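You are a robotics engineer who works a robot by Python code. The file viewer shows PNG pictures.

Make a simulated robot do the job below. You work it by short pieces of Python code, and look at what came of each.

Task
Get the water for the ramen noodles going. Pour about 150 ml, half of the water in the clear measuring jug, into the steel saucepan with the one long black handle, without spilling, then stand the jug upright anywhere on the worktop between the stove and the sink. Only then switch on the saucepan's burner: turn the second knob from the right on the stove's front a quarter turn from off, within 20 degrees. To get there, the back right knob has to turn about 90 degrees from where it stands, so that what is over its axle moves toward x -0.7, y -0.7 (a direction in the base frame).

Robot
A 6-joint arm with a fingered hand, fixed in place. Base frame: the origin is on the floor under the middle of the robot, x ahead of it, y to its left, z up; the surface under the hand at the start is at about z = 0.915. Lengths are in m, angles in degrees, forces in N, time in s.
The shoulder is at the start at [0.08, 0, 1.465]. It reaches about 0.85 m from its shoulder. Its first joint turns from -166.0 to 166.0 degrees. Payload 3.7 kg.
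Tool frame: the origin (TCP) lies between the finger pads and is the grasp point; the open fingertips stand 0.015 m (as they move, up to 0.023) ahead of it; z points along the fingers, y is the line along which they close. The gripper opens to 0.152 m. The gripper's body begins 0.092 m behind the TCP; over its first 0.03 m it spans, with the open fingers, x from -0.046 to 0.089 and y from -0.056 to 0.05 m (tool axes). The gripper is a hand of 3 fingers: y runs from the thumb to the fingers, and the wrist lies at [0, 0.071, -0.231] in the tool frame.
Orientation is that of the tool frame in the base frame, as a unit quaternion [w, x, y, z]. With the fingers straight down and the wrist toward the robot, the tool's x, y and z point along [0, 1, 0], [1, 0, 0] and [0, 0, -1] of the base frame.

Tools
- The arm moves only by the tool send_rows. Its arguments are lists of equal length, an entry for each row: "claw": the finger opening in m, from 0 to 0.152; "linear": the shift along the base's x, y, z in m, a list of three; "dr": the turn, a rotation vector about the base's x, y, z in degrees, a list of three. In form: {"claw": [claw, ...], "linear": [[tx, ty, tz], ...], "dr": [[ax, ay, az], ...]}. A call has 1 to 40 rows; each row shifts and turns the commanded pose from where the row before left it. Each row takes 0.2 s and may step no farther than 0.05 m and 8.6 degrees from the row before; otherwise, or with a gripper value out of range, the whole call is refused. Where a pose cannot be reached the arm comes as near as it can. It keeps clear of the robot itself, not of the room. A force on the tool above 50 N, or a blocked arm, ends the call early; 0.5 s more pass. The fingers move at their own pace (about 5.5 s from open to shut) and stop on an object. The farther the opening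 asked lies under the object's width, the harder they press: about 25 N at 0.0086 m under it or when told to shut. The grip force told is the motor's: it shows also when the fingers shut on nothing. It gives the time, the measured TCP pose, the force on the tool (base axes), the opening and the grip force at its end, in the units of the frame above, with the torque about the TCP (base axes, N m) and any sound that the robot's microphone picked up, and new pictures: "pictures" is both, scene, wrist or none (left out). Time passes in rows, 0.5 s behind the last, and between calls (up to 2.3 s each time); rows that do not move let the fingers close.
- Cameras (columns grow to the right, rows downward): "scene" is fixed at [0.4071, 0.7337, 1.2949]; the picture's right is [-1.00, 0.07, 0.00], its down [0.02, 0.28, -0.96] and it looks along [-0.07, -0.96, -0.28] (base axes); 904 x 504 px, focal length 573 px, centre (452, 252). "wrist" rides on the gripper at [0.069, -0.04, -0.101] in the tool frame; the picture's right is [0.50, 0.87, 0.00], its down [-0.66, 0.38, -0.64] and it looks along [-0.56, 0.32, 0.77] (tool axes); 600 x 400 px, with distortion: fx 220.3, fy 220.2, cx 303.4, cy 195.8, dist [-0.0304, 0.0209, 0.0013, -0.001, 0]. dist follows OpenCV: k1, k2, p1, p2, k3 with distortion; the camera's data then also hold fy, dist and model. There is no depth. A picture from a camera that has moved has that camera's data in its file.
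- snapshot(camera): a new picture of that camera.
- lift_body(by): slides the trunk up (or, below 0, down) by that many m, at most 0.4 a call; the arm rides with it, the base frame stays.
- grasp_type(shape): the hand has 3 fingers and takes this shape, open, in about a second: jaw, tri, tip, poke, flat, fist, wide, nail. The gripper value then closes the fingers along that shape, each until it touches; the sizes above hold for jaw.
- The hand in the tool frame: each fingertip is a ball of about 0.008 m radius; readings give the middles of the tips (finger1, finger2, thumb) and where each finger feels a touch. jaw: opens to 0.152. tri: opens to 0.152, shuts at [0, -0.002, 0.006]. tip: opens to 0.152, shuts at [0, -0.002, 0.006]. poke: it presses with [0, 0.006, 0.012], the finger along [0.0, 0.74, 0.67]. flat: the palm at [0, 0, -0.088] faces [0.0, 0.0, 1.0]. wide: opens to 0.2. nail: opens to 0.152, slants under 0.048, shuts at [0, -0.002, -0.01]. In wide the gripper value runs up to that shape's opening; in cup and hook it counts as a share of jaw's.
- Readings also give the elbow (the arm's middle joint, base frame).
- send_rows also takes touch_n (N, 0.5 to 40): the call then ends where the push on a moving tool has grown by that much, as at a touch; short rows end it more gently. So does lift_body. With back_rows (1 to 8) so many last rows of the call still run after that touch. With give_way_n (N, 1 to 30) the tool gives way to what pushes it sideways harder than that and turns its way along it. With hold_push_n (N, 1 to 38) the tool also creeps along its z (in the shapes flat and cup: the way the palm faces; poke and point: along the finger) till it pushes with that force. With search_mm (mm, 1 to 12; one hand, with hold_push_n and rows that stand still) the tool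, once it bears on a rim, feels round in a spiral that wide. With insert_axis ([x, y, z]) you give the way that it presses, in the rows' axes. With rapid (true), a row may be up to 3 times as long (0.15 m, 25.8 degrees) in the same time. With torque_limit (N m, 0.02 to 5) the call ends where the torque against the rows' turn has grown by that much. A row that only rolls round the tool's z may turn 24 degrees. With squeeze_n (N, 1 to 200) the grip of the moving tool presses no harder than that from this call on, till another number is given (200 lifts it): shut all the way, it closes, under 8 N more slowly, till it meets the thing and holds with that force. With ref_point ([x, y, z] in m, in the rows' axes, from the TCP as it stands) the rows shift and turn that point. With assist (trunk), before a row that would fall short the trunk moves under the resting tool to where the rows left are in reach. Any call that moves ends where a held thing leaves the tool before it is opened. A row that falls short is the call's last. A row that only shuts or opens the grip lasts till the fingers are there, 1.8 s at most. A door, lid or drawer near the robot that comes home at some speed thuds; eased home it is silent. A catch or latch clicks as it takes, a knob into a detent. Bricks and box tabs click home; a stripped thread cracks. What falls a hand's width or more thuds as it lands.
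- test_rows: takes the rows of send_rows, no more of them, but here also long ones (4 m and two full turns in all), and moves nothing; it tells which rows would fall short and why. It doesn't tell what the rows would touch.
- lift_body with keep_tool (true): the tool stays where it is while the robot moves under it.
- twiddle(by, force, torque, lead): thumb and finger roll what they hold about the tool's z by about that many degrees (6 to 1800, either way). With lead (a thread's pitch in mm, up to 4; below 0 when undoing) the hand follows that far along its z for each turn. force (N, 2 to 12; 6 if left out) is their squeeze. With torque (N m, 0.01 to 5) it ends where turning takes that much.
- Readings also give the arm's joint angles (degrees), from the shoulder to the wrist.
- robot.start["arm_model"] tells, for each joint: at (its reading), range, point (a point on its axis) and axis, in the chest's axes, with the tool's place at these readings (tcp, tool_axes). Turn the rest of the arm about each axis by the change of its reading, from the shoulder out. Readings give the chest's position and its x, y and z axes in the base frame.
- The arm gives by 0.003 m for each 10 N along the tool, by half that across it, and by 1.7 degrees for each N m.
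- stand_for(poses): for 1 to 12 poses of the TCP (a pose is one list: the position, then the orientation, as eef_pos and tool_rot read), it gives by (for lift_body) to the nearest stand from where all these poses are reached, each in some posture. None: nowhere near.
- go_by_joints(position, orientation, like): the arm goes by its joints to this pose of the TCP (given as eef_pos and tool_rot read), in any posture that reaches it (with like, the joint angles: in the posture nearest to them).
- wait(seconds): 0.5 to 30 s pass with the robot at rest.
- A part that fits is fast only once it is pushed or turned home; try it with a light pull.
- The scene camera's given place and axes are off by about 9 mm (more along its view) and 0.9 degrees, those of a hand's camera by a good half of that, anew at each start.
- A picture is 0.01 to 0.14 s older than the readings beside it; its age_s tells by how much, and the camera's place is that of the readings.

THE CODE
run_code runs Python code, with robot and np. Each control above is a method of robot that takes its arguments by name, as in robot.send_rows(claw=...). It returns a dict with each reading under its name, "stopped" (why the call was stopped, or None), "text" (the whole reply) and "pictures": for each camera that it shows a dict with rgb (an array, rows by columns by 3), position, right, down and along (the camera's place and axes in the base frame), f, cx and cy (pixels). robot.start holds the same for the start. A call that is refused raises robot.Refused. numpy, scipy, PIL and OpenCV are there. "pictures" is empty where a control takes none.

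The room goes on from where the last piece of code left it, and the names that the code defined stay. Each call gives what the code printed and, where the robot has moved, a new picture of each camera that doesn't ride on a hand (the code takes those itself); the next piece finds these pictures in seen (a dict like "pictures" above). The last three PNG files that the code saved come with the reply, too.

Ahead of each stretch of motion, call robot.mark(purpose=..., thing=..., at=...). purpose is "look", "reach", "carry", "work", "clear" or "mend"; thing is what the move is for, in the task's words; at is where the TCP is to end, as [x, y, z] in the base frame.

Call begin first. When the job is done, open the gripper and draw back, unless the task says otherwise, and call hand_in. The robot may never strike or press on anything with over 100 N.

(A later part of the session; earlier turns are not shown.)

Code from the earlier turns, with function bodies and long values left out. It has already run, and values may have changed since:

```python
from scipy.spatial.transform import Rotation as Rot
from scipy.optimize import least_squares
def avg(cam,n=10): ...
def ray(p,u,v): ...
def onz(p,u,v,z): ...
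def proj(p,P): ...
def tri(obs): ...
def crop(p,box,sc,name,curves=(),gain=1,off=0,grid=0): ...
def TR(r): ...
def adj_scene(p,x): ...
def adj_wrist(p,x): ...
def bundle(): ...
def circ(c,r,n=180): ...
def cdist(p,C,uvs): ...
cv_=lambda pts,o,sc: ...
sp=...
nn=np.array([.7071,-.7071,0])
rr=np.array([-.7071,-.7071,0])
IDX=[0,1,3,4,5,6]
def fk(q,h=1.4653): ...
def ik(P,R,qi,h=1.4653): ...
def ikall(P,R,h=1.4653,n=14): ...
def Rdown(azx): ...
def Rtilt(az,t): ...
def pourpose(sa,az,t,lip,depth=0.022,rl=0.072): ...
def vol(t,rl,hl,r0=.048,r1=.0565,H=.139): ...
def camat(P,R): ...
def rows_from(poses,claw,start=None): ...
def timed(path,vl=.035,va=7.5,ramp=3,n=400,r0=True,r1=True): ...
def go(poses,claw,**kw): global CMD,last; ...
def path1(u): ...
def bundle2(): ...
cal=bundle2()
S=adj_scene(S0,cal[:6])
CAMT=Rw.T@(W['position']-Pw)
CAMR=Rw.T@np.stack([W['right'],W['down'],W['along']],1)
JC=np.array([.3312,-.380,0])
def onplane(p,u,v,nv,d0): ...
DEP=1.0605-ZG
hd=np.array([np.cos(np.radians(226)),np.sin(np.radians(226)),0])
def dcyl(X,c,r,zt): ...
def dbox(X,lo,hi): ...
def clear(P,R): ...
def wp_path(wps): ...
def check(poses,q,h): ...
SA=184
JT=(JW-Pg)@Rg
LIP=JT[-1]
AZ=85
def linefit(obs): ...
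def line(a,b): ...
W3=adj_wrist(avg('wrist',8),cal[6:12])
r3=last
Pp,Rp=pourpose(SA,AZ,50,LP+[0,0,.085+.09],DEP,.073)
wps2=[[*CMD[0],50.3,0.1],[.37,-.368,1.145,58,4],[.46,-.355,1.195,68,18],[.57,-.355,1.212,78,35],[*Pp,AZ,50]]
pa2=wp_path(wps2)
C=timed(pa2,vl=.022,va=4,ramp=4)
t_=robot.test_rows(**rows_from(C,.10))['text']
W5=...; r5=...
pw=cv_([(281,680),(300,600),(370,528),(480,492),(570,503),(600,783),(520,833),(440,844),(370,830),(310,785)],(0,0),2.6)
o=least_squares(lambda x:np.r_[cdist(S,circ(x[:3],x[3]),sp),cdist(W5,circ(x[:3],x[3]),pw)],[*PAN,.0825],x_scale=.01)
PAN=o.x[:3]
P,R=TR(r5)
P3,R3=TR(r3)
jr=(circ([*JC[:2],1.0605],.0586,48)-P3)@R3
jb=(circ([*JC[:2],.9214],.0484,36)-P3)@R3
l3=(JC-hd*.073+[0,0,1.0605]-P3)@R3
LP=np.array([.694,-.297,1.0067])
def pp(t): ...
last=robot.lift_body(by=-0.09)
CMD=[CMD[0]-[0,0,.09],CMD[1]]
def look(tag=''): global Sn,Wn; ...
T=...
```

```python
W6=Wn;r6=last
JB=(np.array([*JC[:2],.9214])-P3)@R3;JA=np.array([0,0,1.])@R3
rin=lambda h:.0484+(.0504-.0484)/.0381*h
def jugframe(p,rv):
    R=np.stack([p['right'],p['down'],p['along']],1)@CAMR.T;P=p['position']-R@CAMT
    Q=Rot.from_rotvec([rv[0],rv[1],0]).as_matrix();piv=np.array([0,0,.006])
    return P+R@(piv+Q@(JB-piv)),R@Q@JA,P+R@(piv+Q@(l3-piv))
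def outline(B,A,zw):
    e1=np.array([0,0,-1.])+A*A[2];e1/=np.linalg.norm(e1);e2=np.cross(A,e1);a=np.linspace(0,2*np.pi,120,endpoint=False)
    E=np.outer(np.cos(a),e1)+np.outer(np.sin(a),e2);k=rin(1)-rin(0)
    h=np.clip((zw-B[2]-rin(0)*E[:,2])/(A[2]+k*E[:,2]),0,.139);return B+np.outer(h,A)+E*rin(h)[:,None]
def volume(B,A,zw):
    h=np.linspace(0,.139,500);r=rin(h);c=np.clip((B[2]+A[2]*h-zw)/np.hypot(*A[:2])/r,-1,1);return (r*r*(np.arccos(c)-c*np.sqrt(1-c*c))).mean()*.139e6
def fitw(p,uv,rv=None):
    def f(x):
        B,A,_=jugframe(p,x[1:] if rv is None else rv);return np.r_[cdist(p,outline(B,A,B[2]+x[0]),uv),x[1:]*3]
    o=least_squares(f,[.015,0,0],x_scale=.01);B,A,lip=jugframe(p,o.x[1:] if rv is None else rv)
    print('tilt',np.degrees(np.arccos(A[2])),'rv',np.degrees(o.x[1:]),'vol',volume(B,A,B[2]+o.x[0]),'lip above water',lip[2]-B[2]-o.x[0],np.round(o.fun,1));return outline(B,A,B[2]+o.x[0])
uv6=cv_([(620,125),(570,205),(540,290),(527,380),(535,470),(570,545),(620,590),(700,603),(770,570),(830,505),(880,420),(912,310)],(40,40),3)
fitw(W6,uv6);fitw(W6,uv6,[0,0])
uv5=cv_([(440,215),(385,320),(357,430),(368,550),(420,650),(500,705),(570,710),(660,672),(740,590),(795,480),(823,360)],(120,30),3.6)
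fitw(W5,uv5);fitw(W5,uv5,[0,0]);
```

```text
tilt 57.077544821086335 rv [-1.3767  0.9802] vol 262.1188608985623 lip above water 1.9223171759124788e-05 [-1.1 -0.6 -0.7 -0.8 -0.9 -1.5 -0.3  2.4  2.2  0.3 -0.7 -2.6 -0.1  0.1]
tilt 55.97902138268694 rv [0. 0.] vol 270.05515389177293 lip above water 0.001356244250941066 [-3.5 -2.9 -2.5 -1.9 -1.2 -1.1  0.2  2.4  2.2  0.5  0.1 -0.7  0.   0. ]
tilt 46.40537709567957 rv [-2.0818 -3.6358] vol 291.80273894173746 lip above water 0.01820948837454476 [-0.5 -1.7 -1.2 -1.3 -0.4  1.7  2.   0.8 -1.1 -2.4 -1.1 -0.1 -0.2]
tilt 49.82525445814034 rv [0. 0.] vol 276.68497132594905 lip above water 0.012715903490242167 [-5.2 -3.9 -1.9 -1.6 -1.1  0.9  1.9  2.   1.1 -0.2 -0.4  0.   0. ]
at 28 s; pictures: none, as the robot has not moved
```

```python
def tilt(t1,step=1.0,hold=10):
    global T
    n=max(1,int(np.ceil(abs(t1-T)/step)))
    go([pp(t) for t in np.linspace(T,t1,n+1)[1:]]+[pp(t1)]*hold,.10);T=t1
tilt(63,1.0,9);look()
```

```text
t: 31.2
eef_pos: [0.6897, -0.3589, 1.1115]
tool_rot: [-0.398, -0.598, 0.609, -0.337]
wrist_force: [-0.2, 0.2, -5.1]
mean force: [0.05, 0.08, -4.36]
torque: [0.22, -0.05, -0.01]
width: 0.1086
grasp_force: 24.6
shape: jaw
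fingertips: [[0.0527, 0.0313, 0.0073], [-0.0547, 0.0319, 0.0061], [-0.0004, -0.0618, 0.0056]]
touch: [[0.0495, 0.0278, 0.0059], [-0.0514, 0.0292, 0.0058], [0.0009, -0.0572, 0.0051]]
joint angles: [15.0, 60.3, 0.0, 45.0, -43.4, -52.0, 151.3]
elbow: [0.3848, -0.08, 1.1896]
joints allow a turn about the tool's z of: [10.0, -40.0]
trunk travel left (down, up): [-0.686, 0.154]
chest position: [0.0005, -0.0007, 1.3253]
chest axes: [[1.0, 0.0, -0.0007], [0.0, 1.0, 0.0005], [0.0007, -0.0005, 1.0]]
at 35 s; pictures: scene, a.png, c.png
```

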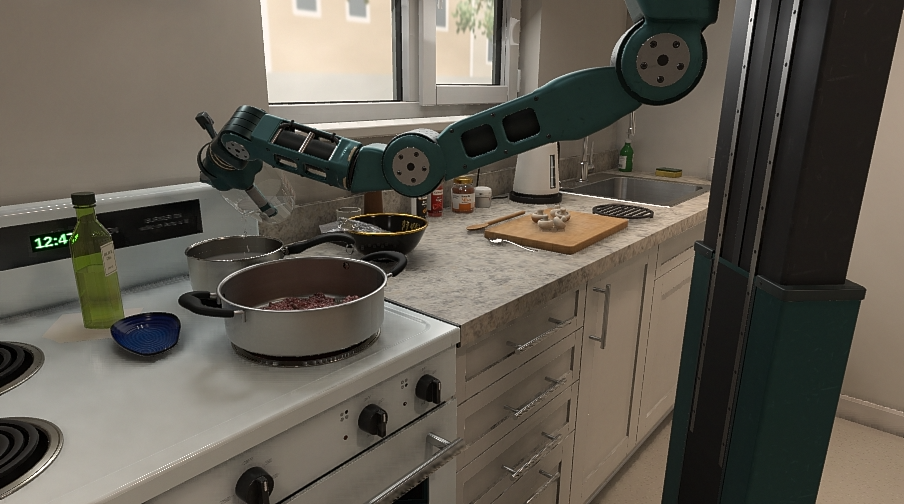

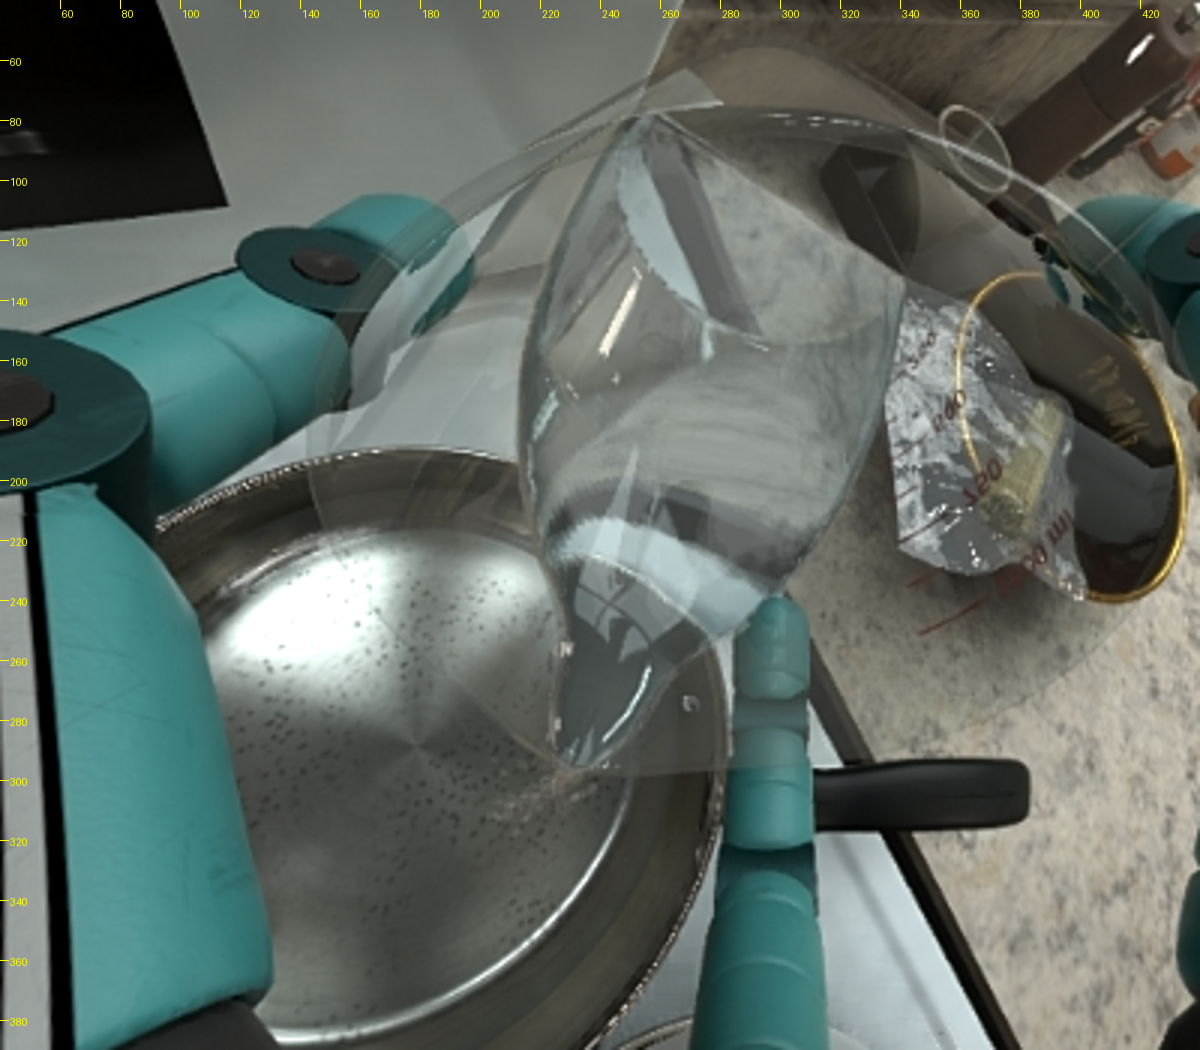

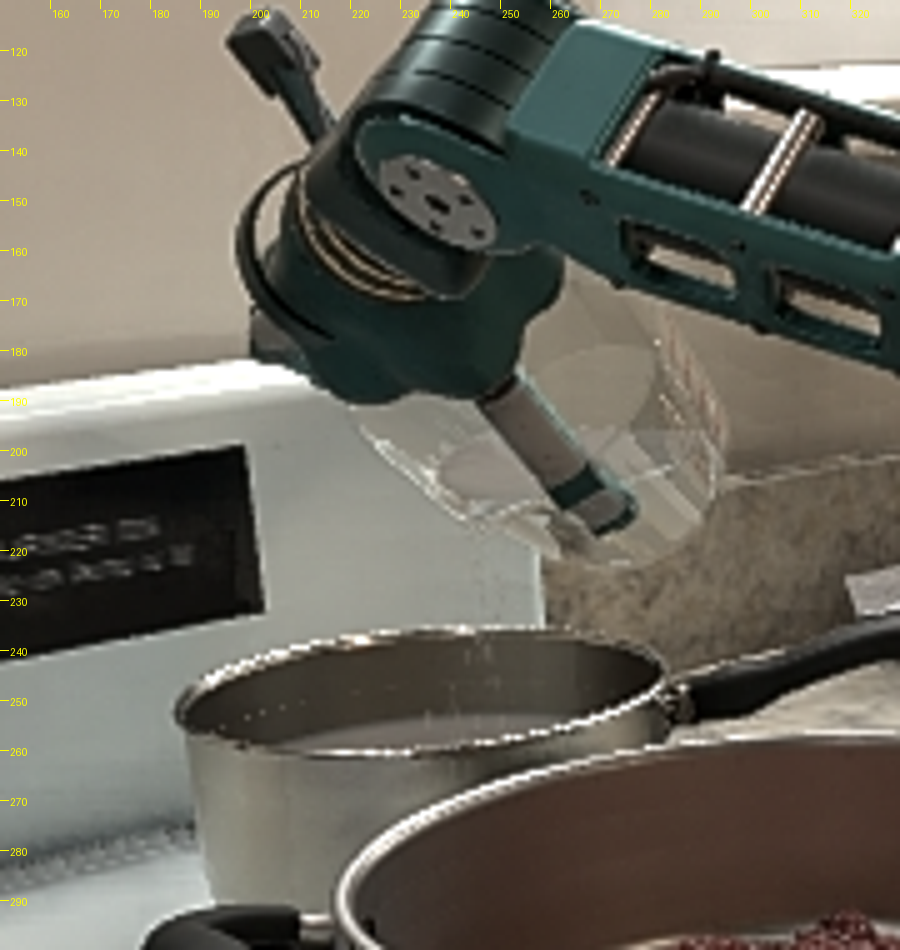

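```python
import io,contextlib
F0=4.51;log=[]
for it in range(14):
    got=log[-1][2] if log else 45
    dT=1.5 if got<85 else (0.8 if got<115 else 0.3)
    with contextlib.redirect_stdout(io.StringIO()): tilt(min(T+dT,72),0.75,9)
    g=(F0+last['mean force'][2])/9.81*1000;log.append((last['t'],T,g));print(log[-1],last['mean force'],last['stopped'])
    est=g if len(log)<3 else .5*g+.5*np.polyval(np.polyfit([l[0] for l in log[-4:]],[l[2] for l in log[-4:]],1),last['t'])
    if est>=135 or last['stopped']:break
ts=T+(54-T)*np.array([.15,.4,.65,.85,.95,1]);go([pp(t) for t in ts]+[pp(54)]*15,.10);T=54
print('poured',(F0+last['mean force'][2])/9.81*1000);look()
```

```text
(40.3, 64.5, 66.25891946992864) [0.06, 0.14, -3.86] None
(43.3, 66.0, 71.35575942915389) [0.02, -0.02, -3.81] None
(46.3, 67.5, 88.68501529051984) [-0.15, 0.04, -3.64] None
(49.3, 68.3, 92.76248725790006) [-0.11, 0.02, -3.6] None
(52.2, 69.1, 135.5759429153924) [0.12, 0.06, -3.18] None
(55.0, 69.39999999999999, 132.51783893985728) [-0.2, -0.07, -3.21] None
t: 60.0
eef_pos: [0.6868, -0.3654, 1.1215]
tool_rot: [-0.348, -0.625, 0.634, -0.294]
wrist_force: [-0.4, 0.0, -2.9]
mean force: [0.07, -0.14, -3.11]
torque: [0.16, -0.01, -0.01]
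width: 0.1084
grasp_force: 23.6
shape: jaw
fingertips: [[0.0545, 0.0305, 0.0052], [-0.0547, 0.0319, 0.0061], [-0.0004, -0.0618, 0.0056]]
touch: [[0.05, 0.0274, 0.006], [-0.0495, 0.0291, 0.0055], [0.0005, -0.0566, 0.0045]]
joint angles: [17.6, 63.7, 0.0, 45.9, -31.7, -56.9, 146.7]
elbow: [0.387, -0.0964, 1.2067]
joints allow a turn about the tool's z of: [10.0, -40.0]
trunk travel left (down, up): [-0.686, 0.154]
chest position: [0.0003, -0.0006, 1.3253]
chest axes: [[1.0, 0.0, -0.0006], [0.0, 1.0, 0.0004], [0.0006, -0.0004, 1.0]]
poured 142.7115188583078
at 60 s; pictures: scene, a.png, c.png
```

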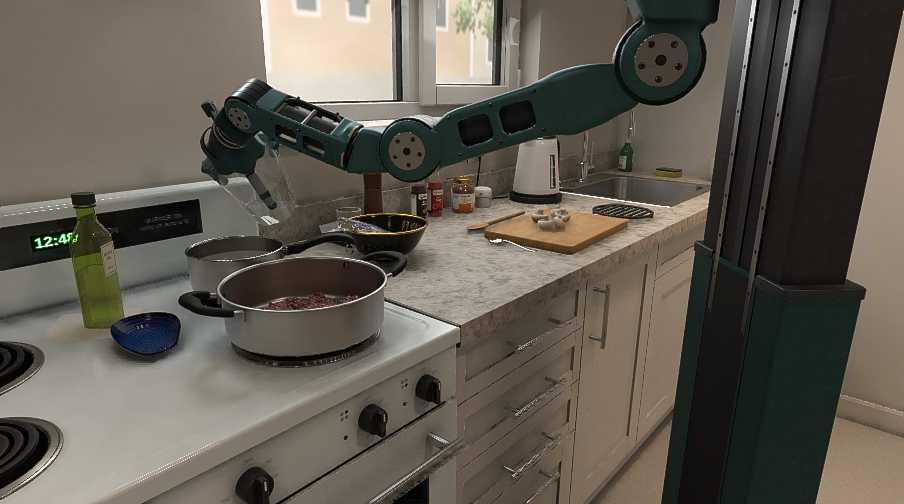

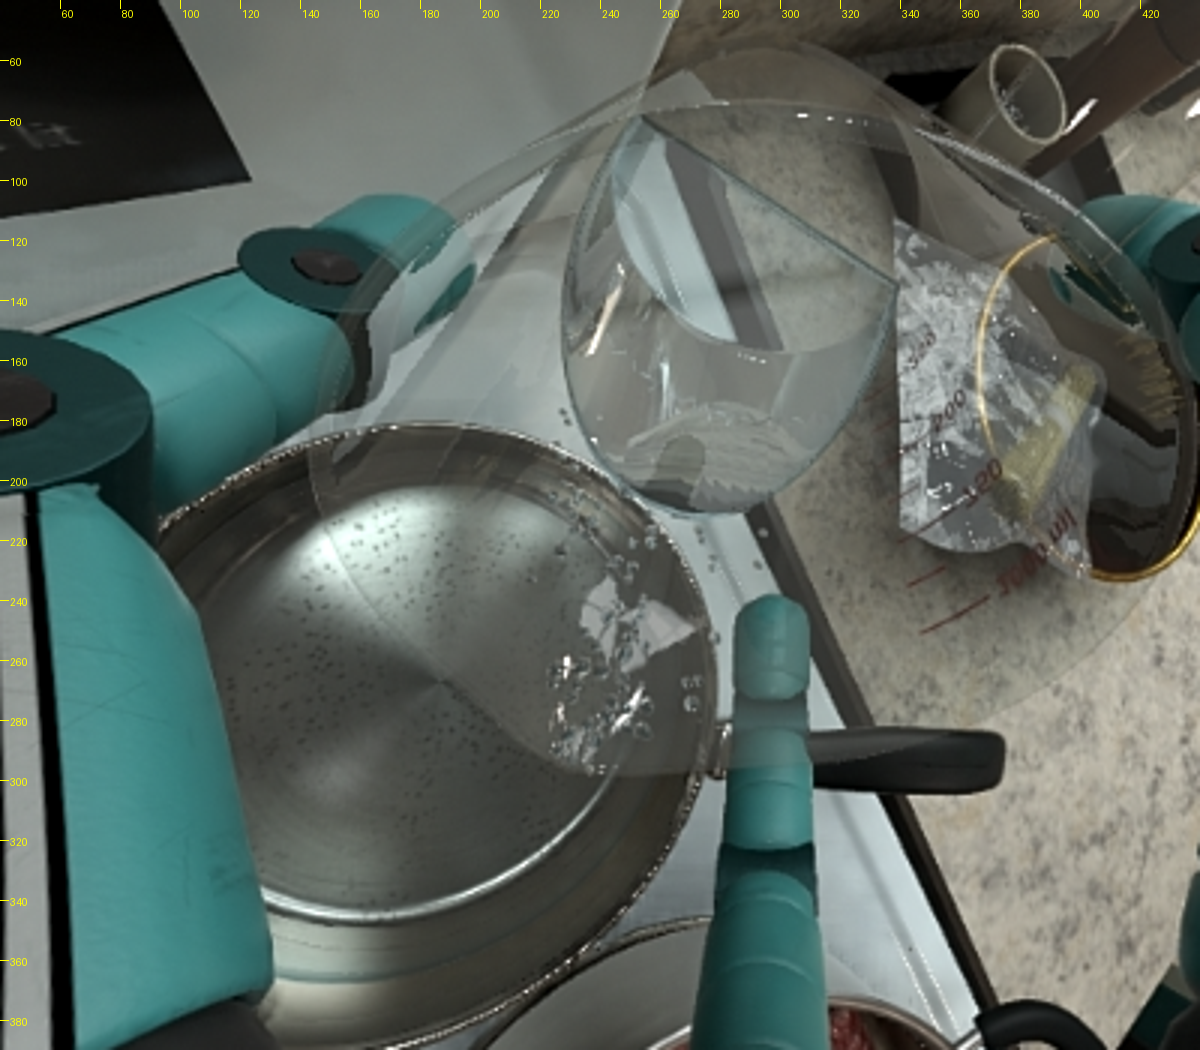

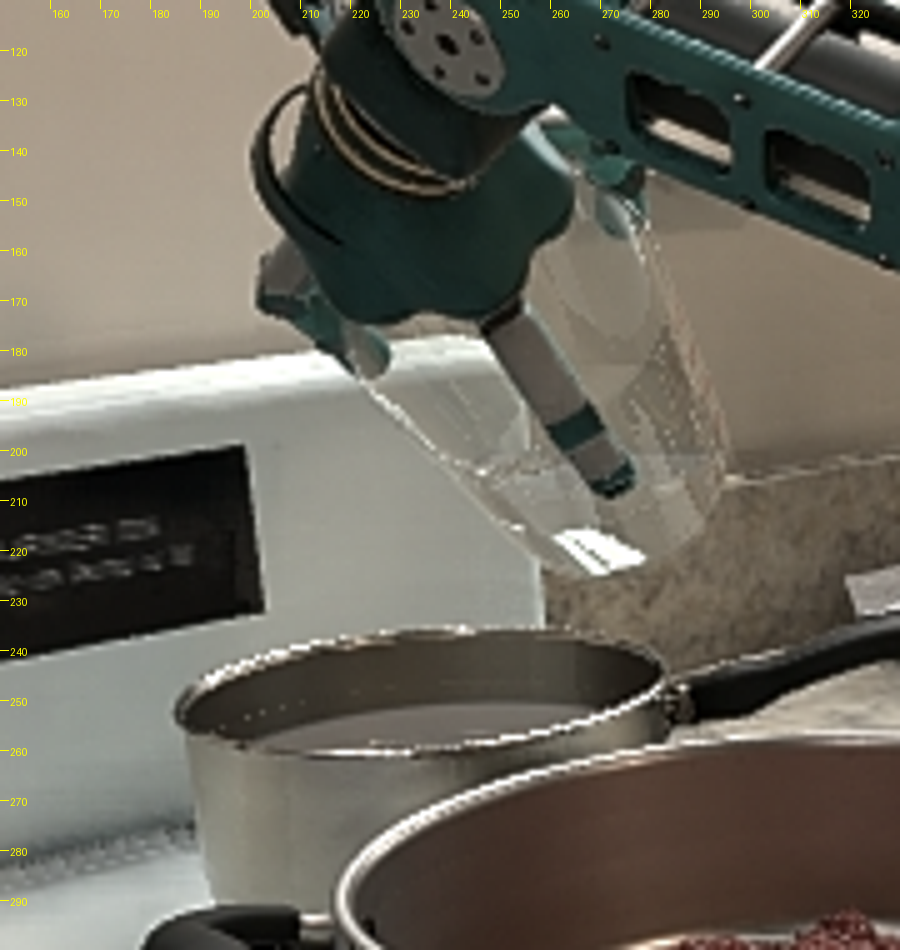

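```python
W7=Wn;S7=adj_scene(avg('scene',16),cal[:6])
uv7=cv_([(600,175),(572,250),(563,330),(578,410),(615,475),(670,510),(730,513),(790,485),(840,425),(878,355),(720,168),(810,230)],(40,40),3)
fitw(W7,uv7);fitw(W7,uv7,[0,-.03])
uv6b=np.vstack([uv6,cv_([(760,140),(860,205)],(40,40),3)]);fitw(W6,uv6b);fitw(W6,uv6b,[0,-.03])
uv5b=np.vstack([uv5,cv_([(640,165),(760,250)],(120,30),3.6)]);fitw(W5,uv5b);fitw(W5,uv5b,[0,-.03])
for im in(S,S7):
    prof=im['rgb'][246:259,238:252].mean((1,2));print(np.round(prof,1))
crop(S,(200,235,280,265),16,'a.png',gain=3,off=50,grid=5);crop(S7,(200,235,280,265),16,'b.png',gain=3,off=50,grid=5)
for v in(250,251,252,253,254,255):
    d=ray(S,245,v);from scipy.optimize import brentq
    t0=((PAN-S['position'])@d);t=brentq(lambda t:np.hypot(*(S['position']+d*t-PAN)[:2])-.080,t0,t0+.3);print(v,(S['position']+d*t)[2])
```

```text
tilt 33.295469893107175 rv [ -1.7916 -21.1634] vol 82.36012423386407 lip above water 0.07058815498733553 [10.8  1.3 -3.8 -4.6 -1.4  1.2  2.1  1.8  1.7  5.6 -1.  -7.6 -0.1 -1.1]
tilt 52.42083946325664 rv [0. 0.] vol 150.7533547111124 lip above water 0.020979100910914317 [ -3.3  -2.6  -2.   -1.9  -0.5   1.1   2.5   2.7   0.2  -0.3 -35.8 -35.4   0.    0. ]
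tilt 41.719661211767104 rv [ -1.015  -14.4274] vol 351.519998233818 lip above water 0.022168780595813807 [ 8.3 -0.7 -5.3 -5.8 -2.8  1.2  4.2  4.1  0.  -4.  -2.8  3.6 -5.1 -2.2 -0.1 -0.8]
tilt 54.26589542672979 rv [0. 0.] vol 282.47216733927235 lip above water 0.003502879410983626 [ -2.8  -3.2  -3.2  -2.6  -1.5  -0.7   1.    2.7   1.9  -0.2  -0.5  -0.6 -33.6 -20.9   0.    0. ]
tilt 39.82290718802614 rv [ -2.4427 -10.3187] vol 311.9563794426554 lip above water 0.029768675427914084 [ 3.5 -1.4 -2.4 -2.2 -0.   2.3  2.  -0.3 -2.3 -1.6  3.9 -1.2 -2.3 -0.1 -0.5]
tilt 48.11148615156225 rv [0. 0.] vol 285.11395788337256 lip above water 0.015350712132270978 [ -4.8  -4.3  -2.4  -1.9  -0.9   1.2   2.    1.7   0.7  -0.2   0.5 -22.5 -15.5   0.    0. ]
[ 51.   48.3  48.3  48.   47.6  47.2  45.8  46.6  75.1  77.6  74.8  91.8 125.5]
[ 49.9  46.7  46.7  44.3  54.7  80.2  77.3  76.2  75.8  74.5  79.8  85.3 123.6]
250 0.9792825262348228
251 0.9772481740483717
252 0.9752119672839241
253 0.9731739056878084
254 0.9711339890118266
255 0.9690922170133298
at 60 s; pictures: a.png, b.png
```

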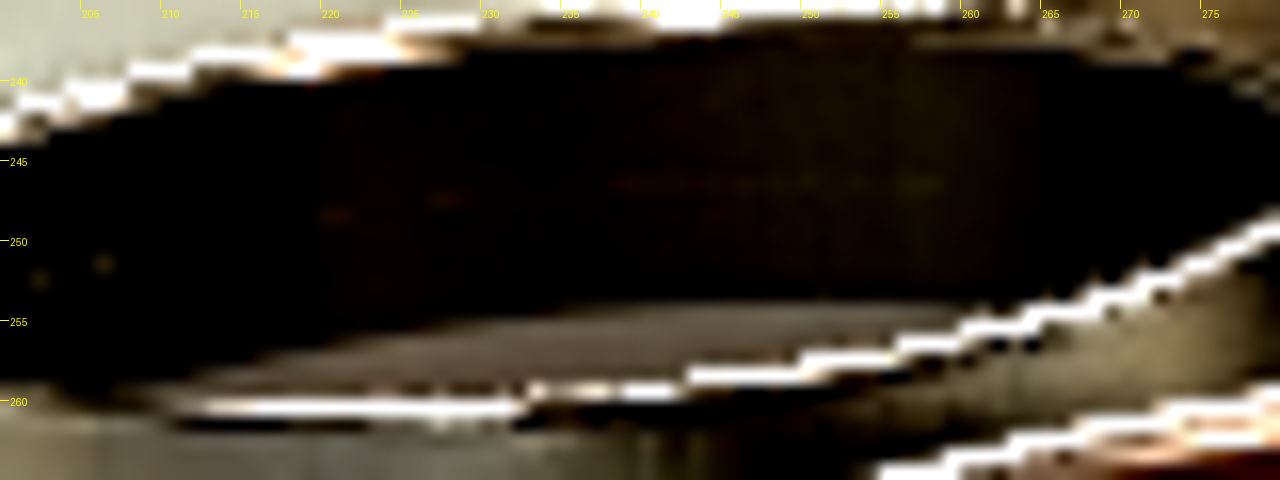

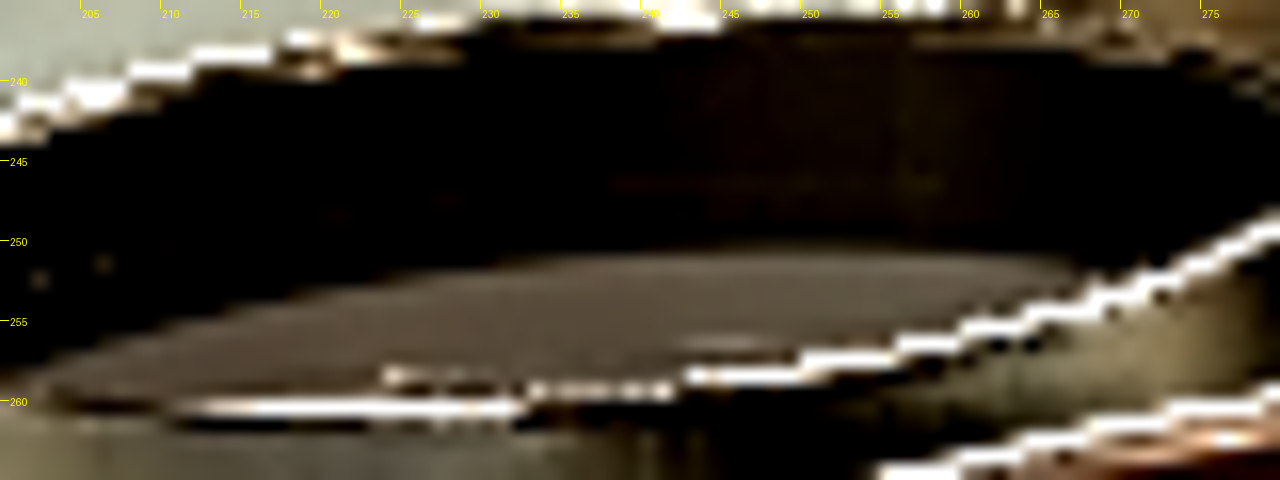

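```python
for n_ in(.30,.31,.32):
    a=onplane(S,200+846/5,320+487/5,nn,n_);b=onplane(S,200+919/5,320+523/5,rr,a@rr);print(n_,a,a@rr,b,b@nn)
print('panel right edge',onplane(S,455.5,370,rr,-.149)@nn)
KN=onplane(S,200+846/5,320+487/5,nn,.31)-nn*.022
def Rknob(phi):
    # phi: direction of tool y, clockwise from up as seen facing the stove
    y=Rot.from_rotvec(nn*np.radians(phi)).apply([0,0,1.]);z=nn/np.linalg.norm(nn);return np.stack([np.cross(y,z),y,z],1)
def quat(R):
    q=Rot.from_matrix(R).as_quat();return [q[3],q[0],q[1],q[2]]
for h in(1.415,1.325,1.2):
    for phi in range(-135,136,45):
        print(h,phi,[(np.round(q[IDX]).astype(int).tolist(),np.round(fk(q,h)[2][3],2).tolist()) for q in ikall(KN,Rknob(phi),h,n=6)])
for p0 in(-120,-90,-60,-30,0):
    print(p0,robot.stand_for(poses=[[*map(float,KN),*map(float,quat(Rknob(p0+d)))] for d in(0,30,60,90)])['text'])
```

```text
0.3 [0.4598 0.0355 0.8507] -0.3502319264836986 [0.4391 0.0562 0.8517] 0.27079538380111057
0.31 [0.4608 0.0224 0.8424] -0.3416316461656263 [0.4397 0.0434 0.8434] 0.28024832434430613
0.32 [0.4618 0.0092 0.8341] -0.33303136584755394 [0.4403 0.0306 0.8351] 0.2897012648875019
panel right edge 0.3123620277792014
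1.415 -135 []
1.415 -90 []
1.415 -45 []
1.415 0 [([-45, 8, 50, -55, -70, 115], [0.14, 0.06, 1.08])]
1.415 45 [([-45, 1, 53, 97, 50, -12], [0.11, 0.03, 1.07]), ([-45, 1, 53, -83, -50, 168], [0.11, 0.03, 1.07])]
1.415 90 []
1.415 135 []
1.325 -135 []
1.325 -90 []
1.325 -45 [([-45, 9, 66, -54, -109, 66], [0.14, 0.06, 0.99])]
1.325 0 [([-45, -1, 83, -50, -85, 96], [0.1, 0.02, 0.98])]
1.325 45 [([-45, -8, 86, -66, -57, 140], [0.07, -0.01, 0.98])]
1.325 90 [([-45, -8, 73, 71, 54, 31], [0.07, -0.01, 0.98]), ([-45, -8, 73, -109, -54, -149], [0.07, -0.01, 0.98])]
1.325 135 [([-45, 3, 47, -130, -86, -94], [0.12, 0.04, 0.99])]
1.2 -135 []
1.2 -90 []
1.2 -45 []
1.2 0 [([-45, -2, 111, -52, -102, 75], [0.1, 0.02, 0.86])]
1.2 45 [([-45, -11, 116, -54, -71, 114], [0.06, -0.02, 0.86])]
1.2 90 [([-45, -14, 108, 93, 50, -5], [0.05, -0.03, 0.86])]
1.2 135 [([-45, -10, 93, -123, -66, -121], [0.07, -0.01, 0.86])]
-120 by: None
-90 by: None
-60 by: 0.0
-30 by: -0.1
0 by: -0.1
at 60 s; pictures: scene
```

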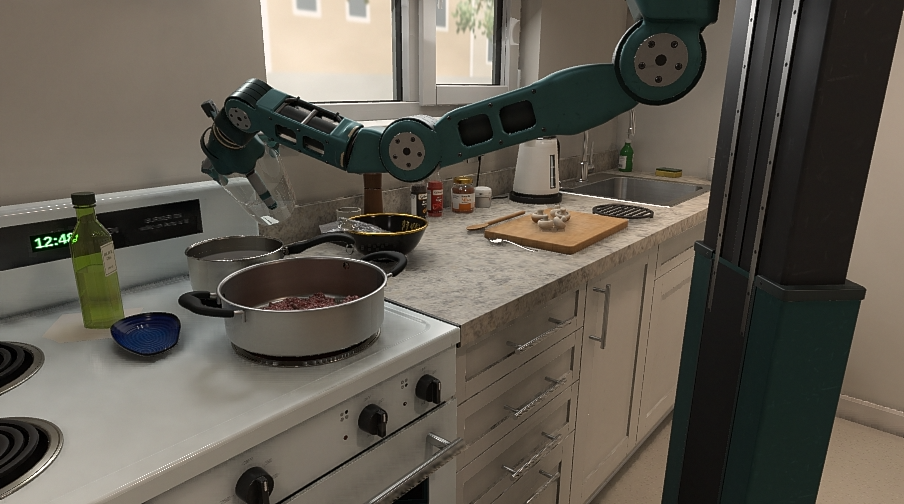

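```python
PD=np.array([.322,-.372,1.029]);AZD=56
wps3=[[*CMD[0],AZ,54],[.61,-.352,1.165,81,47],[.49,-.34,1.178,73,37],[.38,-.338,1.15,65,26],[.328,-.36,1.085,58,9],[.322,-.372,1.042,AZD,0]]
pa3=wp_path(wps3)
q=check([pa3(u) for u in np.linspace(0,1,16)]+[(PD,Rdown(AZD+SA))],np.array(last['joint angles']),1.325)
check([(PD+[0,0,dz],Rtilt(125,t)@Rdown(AZD+SA)) for dz,t in[(.03,1),(.05,4),(.06,6),(.08,10)]],q,1.325)
print([round(float((P+JT@R.T)[:,2].min()),3) for P,R in [pa3(u) for u in np.linspace(.7,1,8)]])
```

```text
[ 0.688  -0.3651  1.1196] [ 18  64  45 -32 -56 147] 0.0 elbow [ 0.39 -0.1   1.21] {'pan': 0.033, 'panel': 0.024, 'sill': 0.054, 'bowl': 0.046}
[ 0.6625 -0.3602  1.1396] [ 18  60  59 -28 -67 142] 0.0 elbow [ 0.38 -0.1   1.19] {'pan': 0.049, 'panel': 0.048, 'bowl': 0.036}
[ 0.6357 -0.3557  1.156 ] [ 19  59  69 -25 -75 140] 0.0 elbow [ 0.37 -0.1   1.18] {'bowl': 0.034}
[ 0.6078 -0.3517  1.1654] [ 20  57  78 -23 -83 139] 0.0 elbow [ 0.37 -0.1   1.17] {'bowl': 0.033}
[ 0.5781 -0.3479  1.1706] [ 22  55  86 -22 -90 138] 0.0 elbow [ 0.36 -0.11  1.16] {'bowl': 0.033}
[ 0.547  -0.3442  1.1747] [ 23  54  93 -21 -96 138] 0.0 elbow [ 0.35 -0.11  1.15] {'bowl': 0.035}
[ 0.5156 -0.3414  1.1773] [  25   52  100  -20 -103  138] 0.0 elbow [ 0.35 -0.12  1.14] {'bowl': 0.036}
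[ 0.4848 -0.3398  1.1779] [  27   51  106  -19 -108  139] 0.0 elbow [ 0.34 -0.13  1.14] {'bowl': 0.036}
[ 0.4529 -0.339   1.1742] [  30   50  112  -17 -114  139] 0.0 elbow [ 0.33 -0.14  1.13] {'bowl': 0.035}
[ 0.4209 -0.3384  1.1663] [  32   46  117  -16 -115  140] 0.011 elbow [ 0.31 -0.14  1.12] {'bowl': 0.034}
[ 0.3923 -0.338   1.1559] [  35   43  122  -15 -115  142] 0.023 elbow [ 0.29 -0.15  1.1 ] {'bowl': 0.037}
[ 0.3692 -0.3391  1.143 ] [  39   39  125  -11 -115  146] 0.031 elbow [ 0.27 -0.15  1.08] {'bowl': 0.044}
[ 0.3479 -0.3463  1.1222] [  46   37  126   -2 -115  151] 0.033 elbow [ 0.24 -0.17  1.07] {'bowl': 0.033}
[ 0.3321 -0.356   1.0969] [  53   36  125    9 -115  157] 0.025 elbow [ 0.22 -0.18  1.07] {'bowl': 0.036}
[ 0.325  -0.3641  1.071 ] [  58   35  121   16 -115  161] 0.012 elbow [ 0.2  -0.19  1.07] {'bowl': 0.037}
[ 0.322 -0.372  1.042] [  62   34  116   22 -113  163] 0.0 elbow [ 0.19 -0.19  1.06] {'bowl': 0.034}
[ 0.322 -0.372  1.029] [  62   33  115   21 -111  162] 0.0 elbow [ 0.18 -0.19  1.06] {'bowl': 0.025}
[ 0.322 -0.372  1.059] [  62   36  117   22 -115  164] 0.001 elbow [ 0.19 -0.2   1.07] {'bowl': 0.033}
[ 0.322 -0.372  1.079] [  63   37  121   23 -115  165] 0.005 elbow [ 0.19 -0.21  1.07] {'bowl': 0.029}
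[ 0.322 -0.372  1.089] [  63   37  122   24 -115  165] 0.006 elbow [ 0.19 -0.21  1.07] {'bowl': 0.026}
[ 0.322 -0.372  1.109] [  63   38  126   25 -115  166] 0.007 elbow [ 0.19 -0.21  1.08] {'bowl': 0.019}
[1.025, 1.015, 1.002, 0.988, 0.973, 0.959, 0.944, 0.928]
at 60 s; pictures: none, as the robot has not moved
```

```python
UP=.07
st=[CMD[0]+[0,0,UP],CMD[1]]
wps3=[[*st[0],AZ,54],[.60,-.352,1.19,81,44],[.49,-.342,1.185,73,31],[.385,-.345,1.15,65,18],[.330,-.364,1.085,58,5],[.322,-.372,1.040,AZD,0]]
pa3=wp_path(wps3);C=timed(pa3,vl=.026,va=4.5,ramp=3)
q=np.array(last['joint angles']);es=[];j6=[]
for P,R in C:
    q,e=ik(P,R,q,1.325+UP);es.append(e);j6.append(q[5])
mc=min(min(clear(*c).values()) for c in C);print(len(C),max(es),min(j6),mc,clear(*st))
if max(es)<.002 and mc>.02:
    robot.mark(purpose='carry',thing='clear measuring jug',at=PD.tolist())
    last=robot.lift_body(by=UP);CMD=st;print(last['eef_pos'],last['stopped'])
    if not last['stopped']:
        go(C,.10)
        if not last['stopped']:
            go([(np.array([.322,-.372,z]),CMD[1]) for z in(1.036,1.033,1.031,1.0295,1.028,1.027)],.10,touch_n=2.5)
    W8=adj_wrist(avg('wrist',4),cal[6:12]);S8=adj_scene(avg('scene',8),cal[:6])
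    crop(W8,(0,0,600,400),2.2,'a.png',gain=1.2,grid=20)
    crop(S8,(370,130,520,290),7,'c.png',gain=1.3,grid=10)
```

```text
21 3.062790727208442e-07 -114.61515423792156 0.027571392085107265 {'pan': np.float64(0.091441440758861), 'hdl': np.float64(0.12184154800433254), 'panel': np.float64(0.03730486045540586), 'sill': np.float64(0.05144040475680646), 'bowl': np.float64(0.09214945309696336), 'pot': np.float64(0.17041866856099458)}
[0.6879, -0.364, 1.1907] None
t: 66.1
eef_pos: [0.323, -0.3722, 1.0416]
tool_rot: [0.0, -0.503, 0.864, 0.0]
wrist_force: [-0.4, -0.3, -3.0]
torque: [-0.04, -0.01, -0.01]
width: 0.1083
grasp_force: 23.8
shape: jaw
fingertips: [[0.0545, 0.0305, 0.0052], [-0.0559, 0.0306, 0.0061], [-0.0004, -0.0618, 0.0056]]
touch: [[0.0499, 0.0278, 0.0057], [-0.05, 0.0283, 0.0058], [0.0001, -0.0574, 0.0052]]
joint angles: [61.7, 25.6, 0.0, 112.0, 20.3, -101.4, 158.5]
elbow: [0.1646, -0.1589, 1.102]
joints allow a turn about the tool's z of: [10.0, -40.0]
trunk travel left (down, up): [-0.756, 0.084]
chest position: [0.0003, -0.0002, 1.3947]
chest axes: [[1.0, 0.0, -0.0003], [0.0, 1.0, 0.0004], [0.0003, -0.0004, 1.0]]
t: 67.8
eef_pos: [0.3216, -0.3725, 1.0313]
tool_rot: [-0.002, -0.502, 0.865, 0.0]
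wrist_force: [0.1, 0.6, -2.7]
torque: [0.05, 0.03, 0.01]
width: 0.108
grasp_force: 24.0
shape: jaw
fingertips: [[0.0545, 0.0305, 0.0052], [-0.0559, 0.0306, 0.0061], [-0.0004, -0.0618, 0.0056]]
touch: [[0.0506, 0.0286, 0.0056], [-0.0505, 0.029, 0.006], [0.0005, -0.0561, 0.0048]]
joint angles: [61.7, 24.6, 0.0, 111.2, 20.1, -99.8, 157.8]
elbow: [0.1604, -0.1555, 1.0969]
joints allow a turn about the tool's z of: [10.0, -40.0]
trunk travel left (down, up): [-0.756, 0.084]
chest position: [-0.0005, -0.001, 1.395]
chest axes: [[1.0, 0.0, -0.0002], [0.0, 1.0, 0.0003], [0.0002, -0.0003, 1.0]]
stopped in row 6: the force on the tool changed by as much as was asked; the commanded pose now lies on the row's line, as far along as the tool got
at 68 s; pictures: scene, a.png, c.png
```

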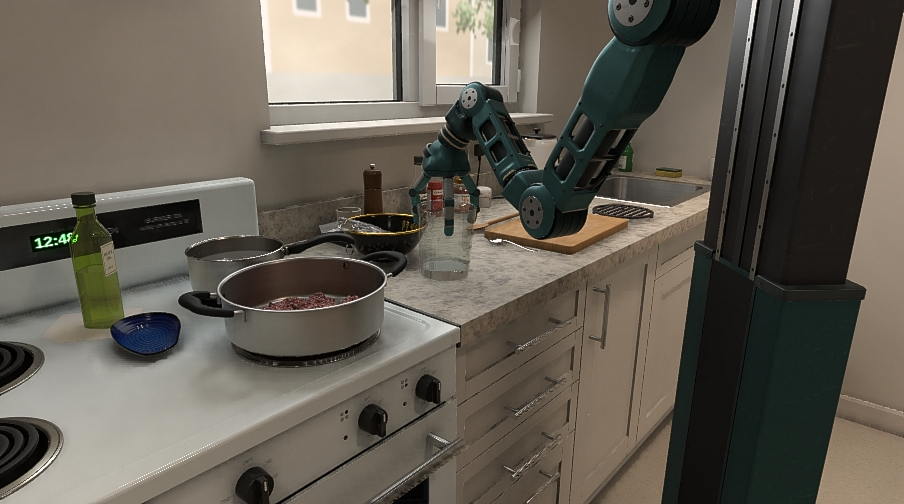

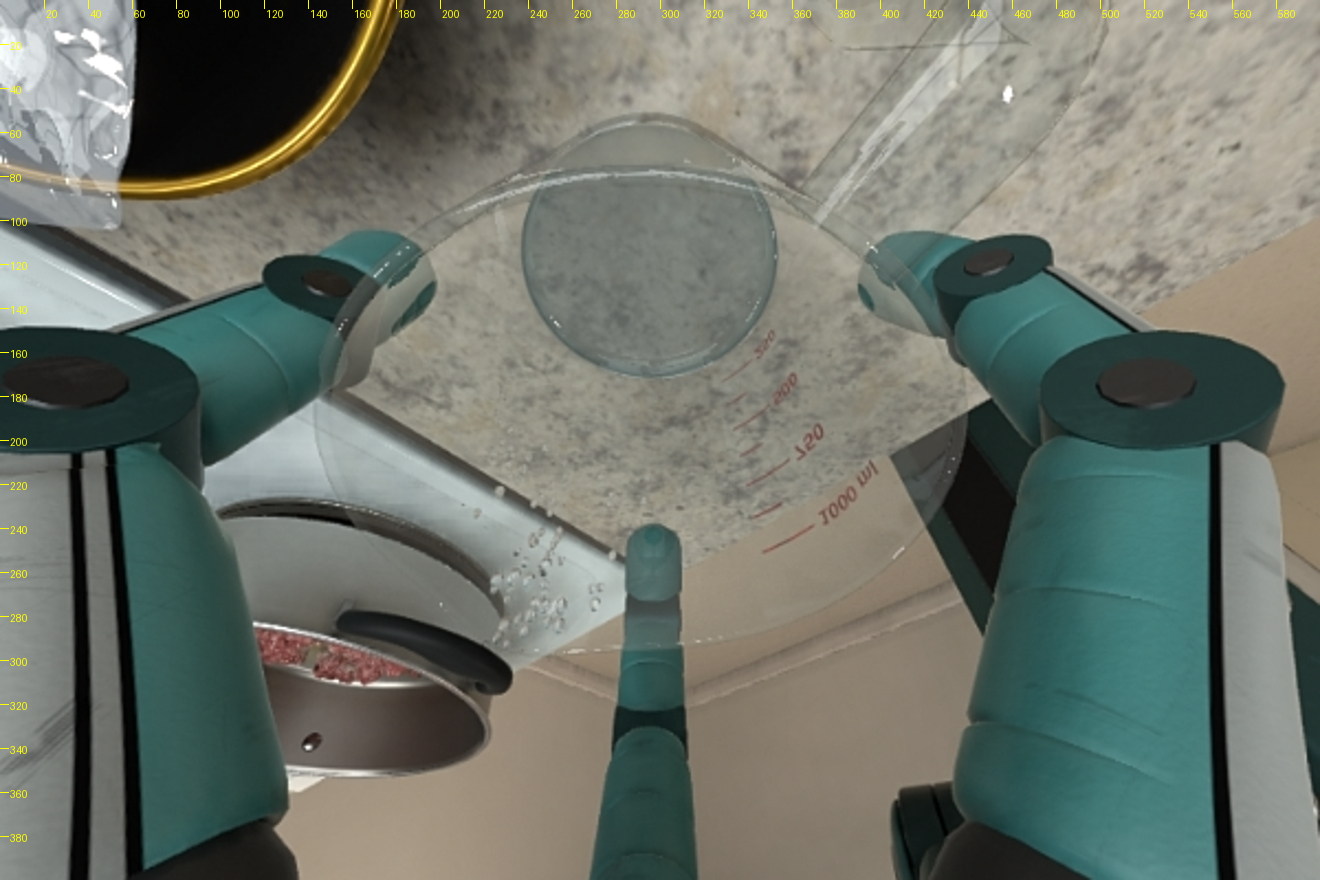

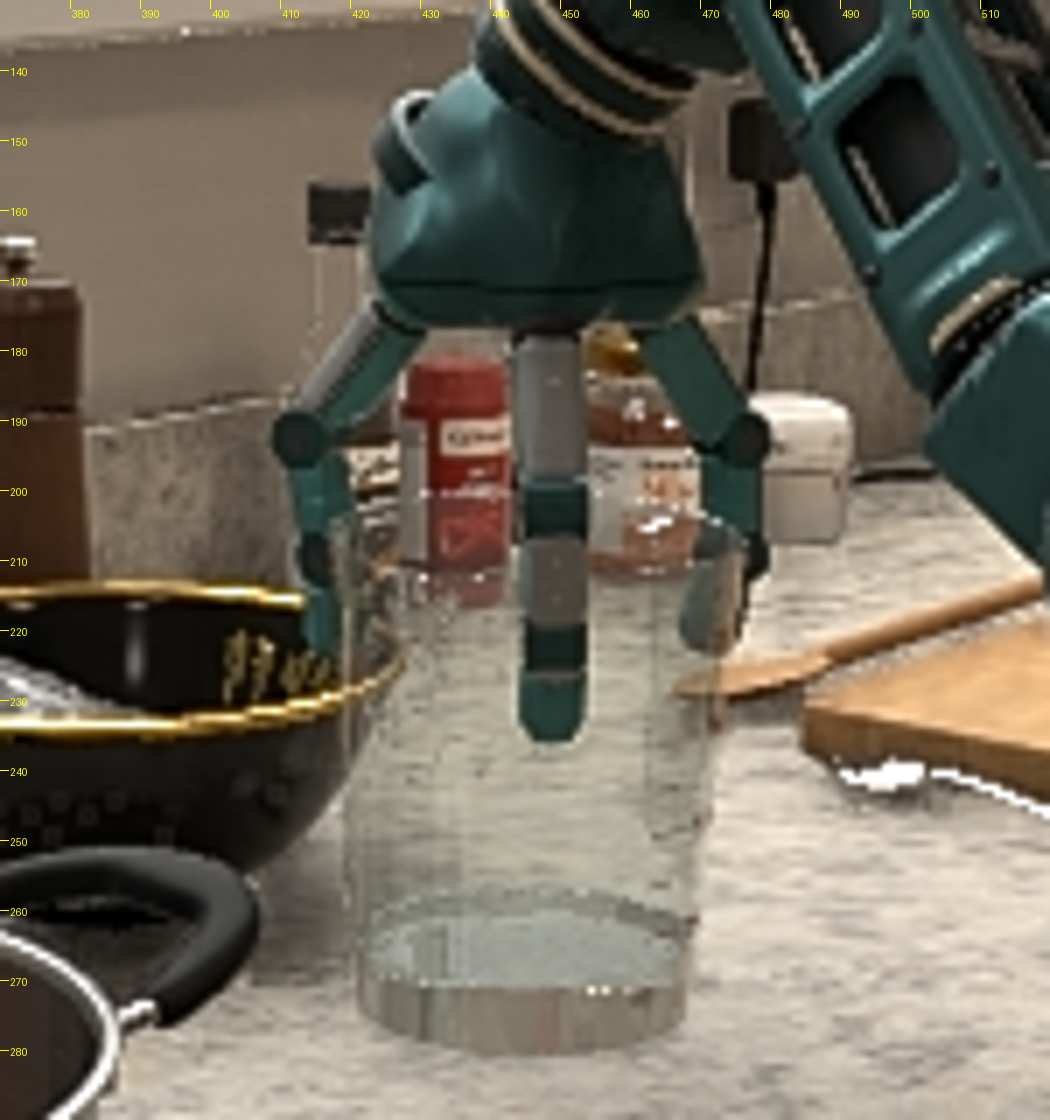

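```python
a=onplane(S,430,434,nn,.31);b=onplane(S,451,446,rr,a@rr);print('oven handle',a,b,b@nn)
KB=onplane(S,200+846/5,320+487/5,nn,.312);print(KB)
PH0=-45;Pk0=KB-nn*.085
h=1.395
Pup=np.array([.322,-.372,1.095]);Rup=CMD[1]
qa,e=ik(Pup,Rup,last['joint angles'],h);print(qa,e)
qb,e=ik(Pk0+[0,0,.07],Rknob(PH0),[-58,9,0,66,-55,-109,66],h);print(qb,e)
def handpts(w):
    r=w/2+.008
    return np.array([[x*np.cos(a),x*np.sin(a),z] for a in np.radians([30,150,270]) for x,z in[(r,.014),(r+.009,.004),(r-.009,.004),(.054+.2*w+.005,-.05)]]+[[.089,-.05,-.1]])
def clear2(P,R,w):
    X=P+handpts(w)@R.T
    return dict(counter=dbox(X,[.298,-1,0],[1,2,.917]),knobs=dbox(X,[.278,-.9,.81],[.32,-.18,.87]),oven=dbox(X,[.245,-.9,.73],[.32,-.18,.775]),jug=dcyl(X,PD[:2],.073,1.061),pot=min(dcyl(X,np.array([.559,-.105]),.124,1.007),dcyl(X,np.array([.455,-.205]),.05,1.015)))
for u in np.linspace(0,1,14):
    P,R,pts=fk(qa+(qb-qa)*u,h);print(P,R[:,2].round(2),'n',round(P@nn,3),'elbow',pts[3].round(2),{k:round(float(v),3) for k,v in clear2(P,R,.14-.075*u).items() if v<.07})
```

```text
oven handle [ 0.3715 -0.0669  0.7509] [ 0.3401 -0.0355  0.7487] 0.26562308916808297
[0.461  0.0197 0.8407]
[  61.8695   32.1258    0.      115.0301   21.1998 -110.4658  161.8912] 1.8750527811434477e-13
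[ -55.1662   10.3137    0.       63.1475  -48.6661 -115.       74.1797] 0.003688107799258272
[ 0.322 -0.372  1.095] [-0. -0. -1.] n 0.491 elbow [ 0.18 -0.19  1.12] {'jug': 0.02}
[ 0.3529 -0.341   1.0647] [-0.14 -0.02 -0.99] n 0.491 elbow [ 0.2  -0.16  1.12] {'jug': -0.001}
[ 0.3775 -0.3065  1.0368] [-0.27 -0.07 -0.96] n 0.484 elbow [ 0.22 -0.13  1.11] {'jug': -0.022, 'pot': 0.063}
[ 0.396  -0.27    1.0119] [-0.37 -0.17 -0.91] n 0.471 elbow [ 0.23 -0.11  1.11] {'counter': 0.056, 'jug': -0.019, 'pot': 0.015}
[ 0.4091 -0.2332  0.9903] [-0.45 -0.29 -0.84] n 0.454 elbow [ 0.24 -0.08  1.1 ] {'counter': 0.028, 'jug': 0.028, 'pot': -0.032}
[ 0.4177 -0.197   0.9722] [-0.48 -0.44 -0.76] n 0.435 elbow [ 0.24 -0.05  1.1 ] {'counter': 0.004, 'pot': -0.048}
[ 0.423  -0.1619  0.9574] [-0.46 -0.59 -0.66] n 0.414 elbow [ 0.24 -0.02  1.09] {'counter': -0.014, 'pot': -0.052}
[ 0.4259 -0.1277  0.9456] [-0.38 -0.74 -0.56] n 0.391 elbow [0.23 0.   1.09] {'counter': -0.029, 'knobs': 0.062, 'pot': -0.044}
[ 0.4272 -0.0942  0.9364] [-0.25 -0.86 -0.45] n 0.369 elbow [0.22 0.03 1.08] {'counter': -0.04, 'knobs': 0.02, 'pot': -0.04}
[ 0.4269 -0.0607  0.9292] [-0.08 -0.94 -0.34] n 0.345 elbow [0.21 0.04 1.08] {'counter': -0.037, 'knobs': 0.005, 'pot': -0.043}
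[ 0.425  -0.0267  0.9234] [ 0.12 -0.97 -0.23] n 0.319 elbow [0.19 0.06 1.08] {'counter': -0.014, 'knobs': -0.002, 'pot': -0.016}
[0.4209 0.0081 0.9183] [ 0.33 -0.94 -0.14] n 0.292 elbow [0.17 0.07 1.07] {'counter': 0.003, 'knobs': -0.001, 'pot': 0.022}
[0.4136 0.0437 0.9135] [ 0.53 -0.85 -0.06] n 0.262 elbow [0.15 0.08 1.07] {'counter': 0.013, 'knobs': 0.013, 'pot': 0.065}
[0.4026 0.0795 0.9084] [ 0.71 -0.7   0.01] n 0.228 elbow [0.14 0.08 1.07] {'counter': 0.055, 'knobs': 0.036}
at 68 s; pictures: none, as the robot has not moved
```

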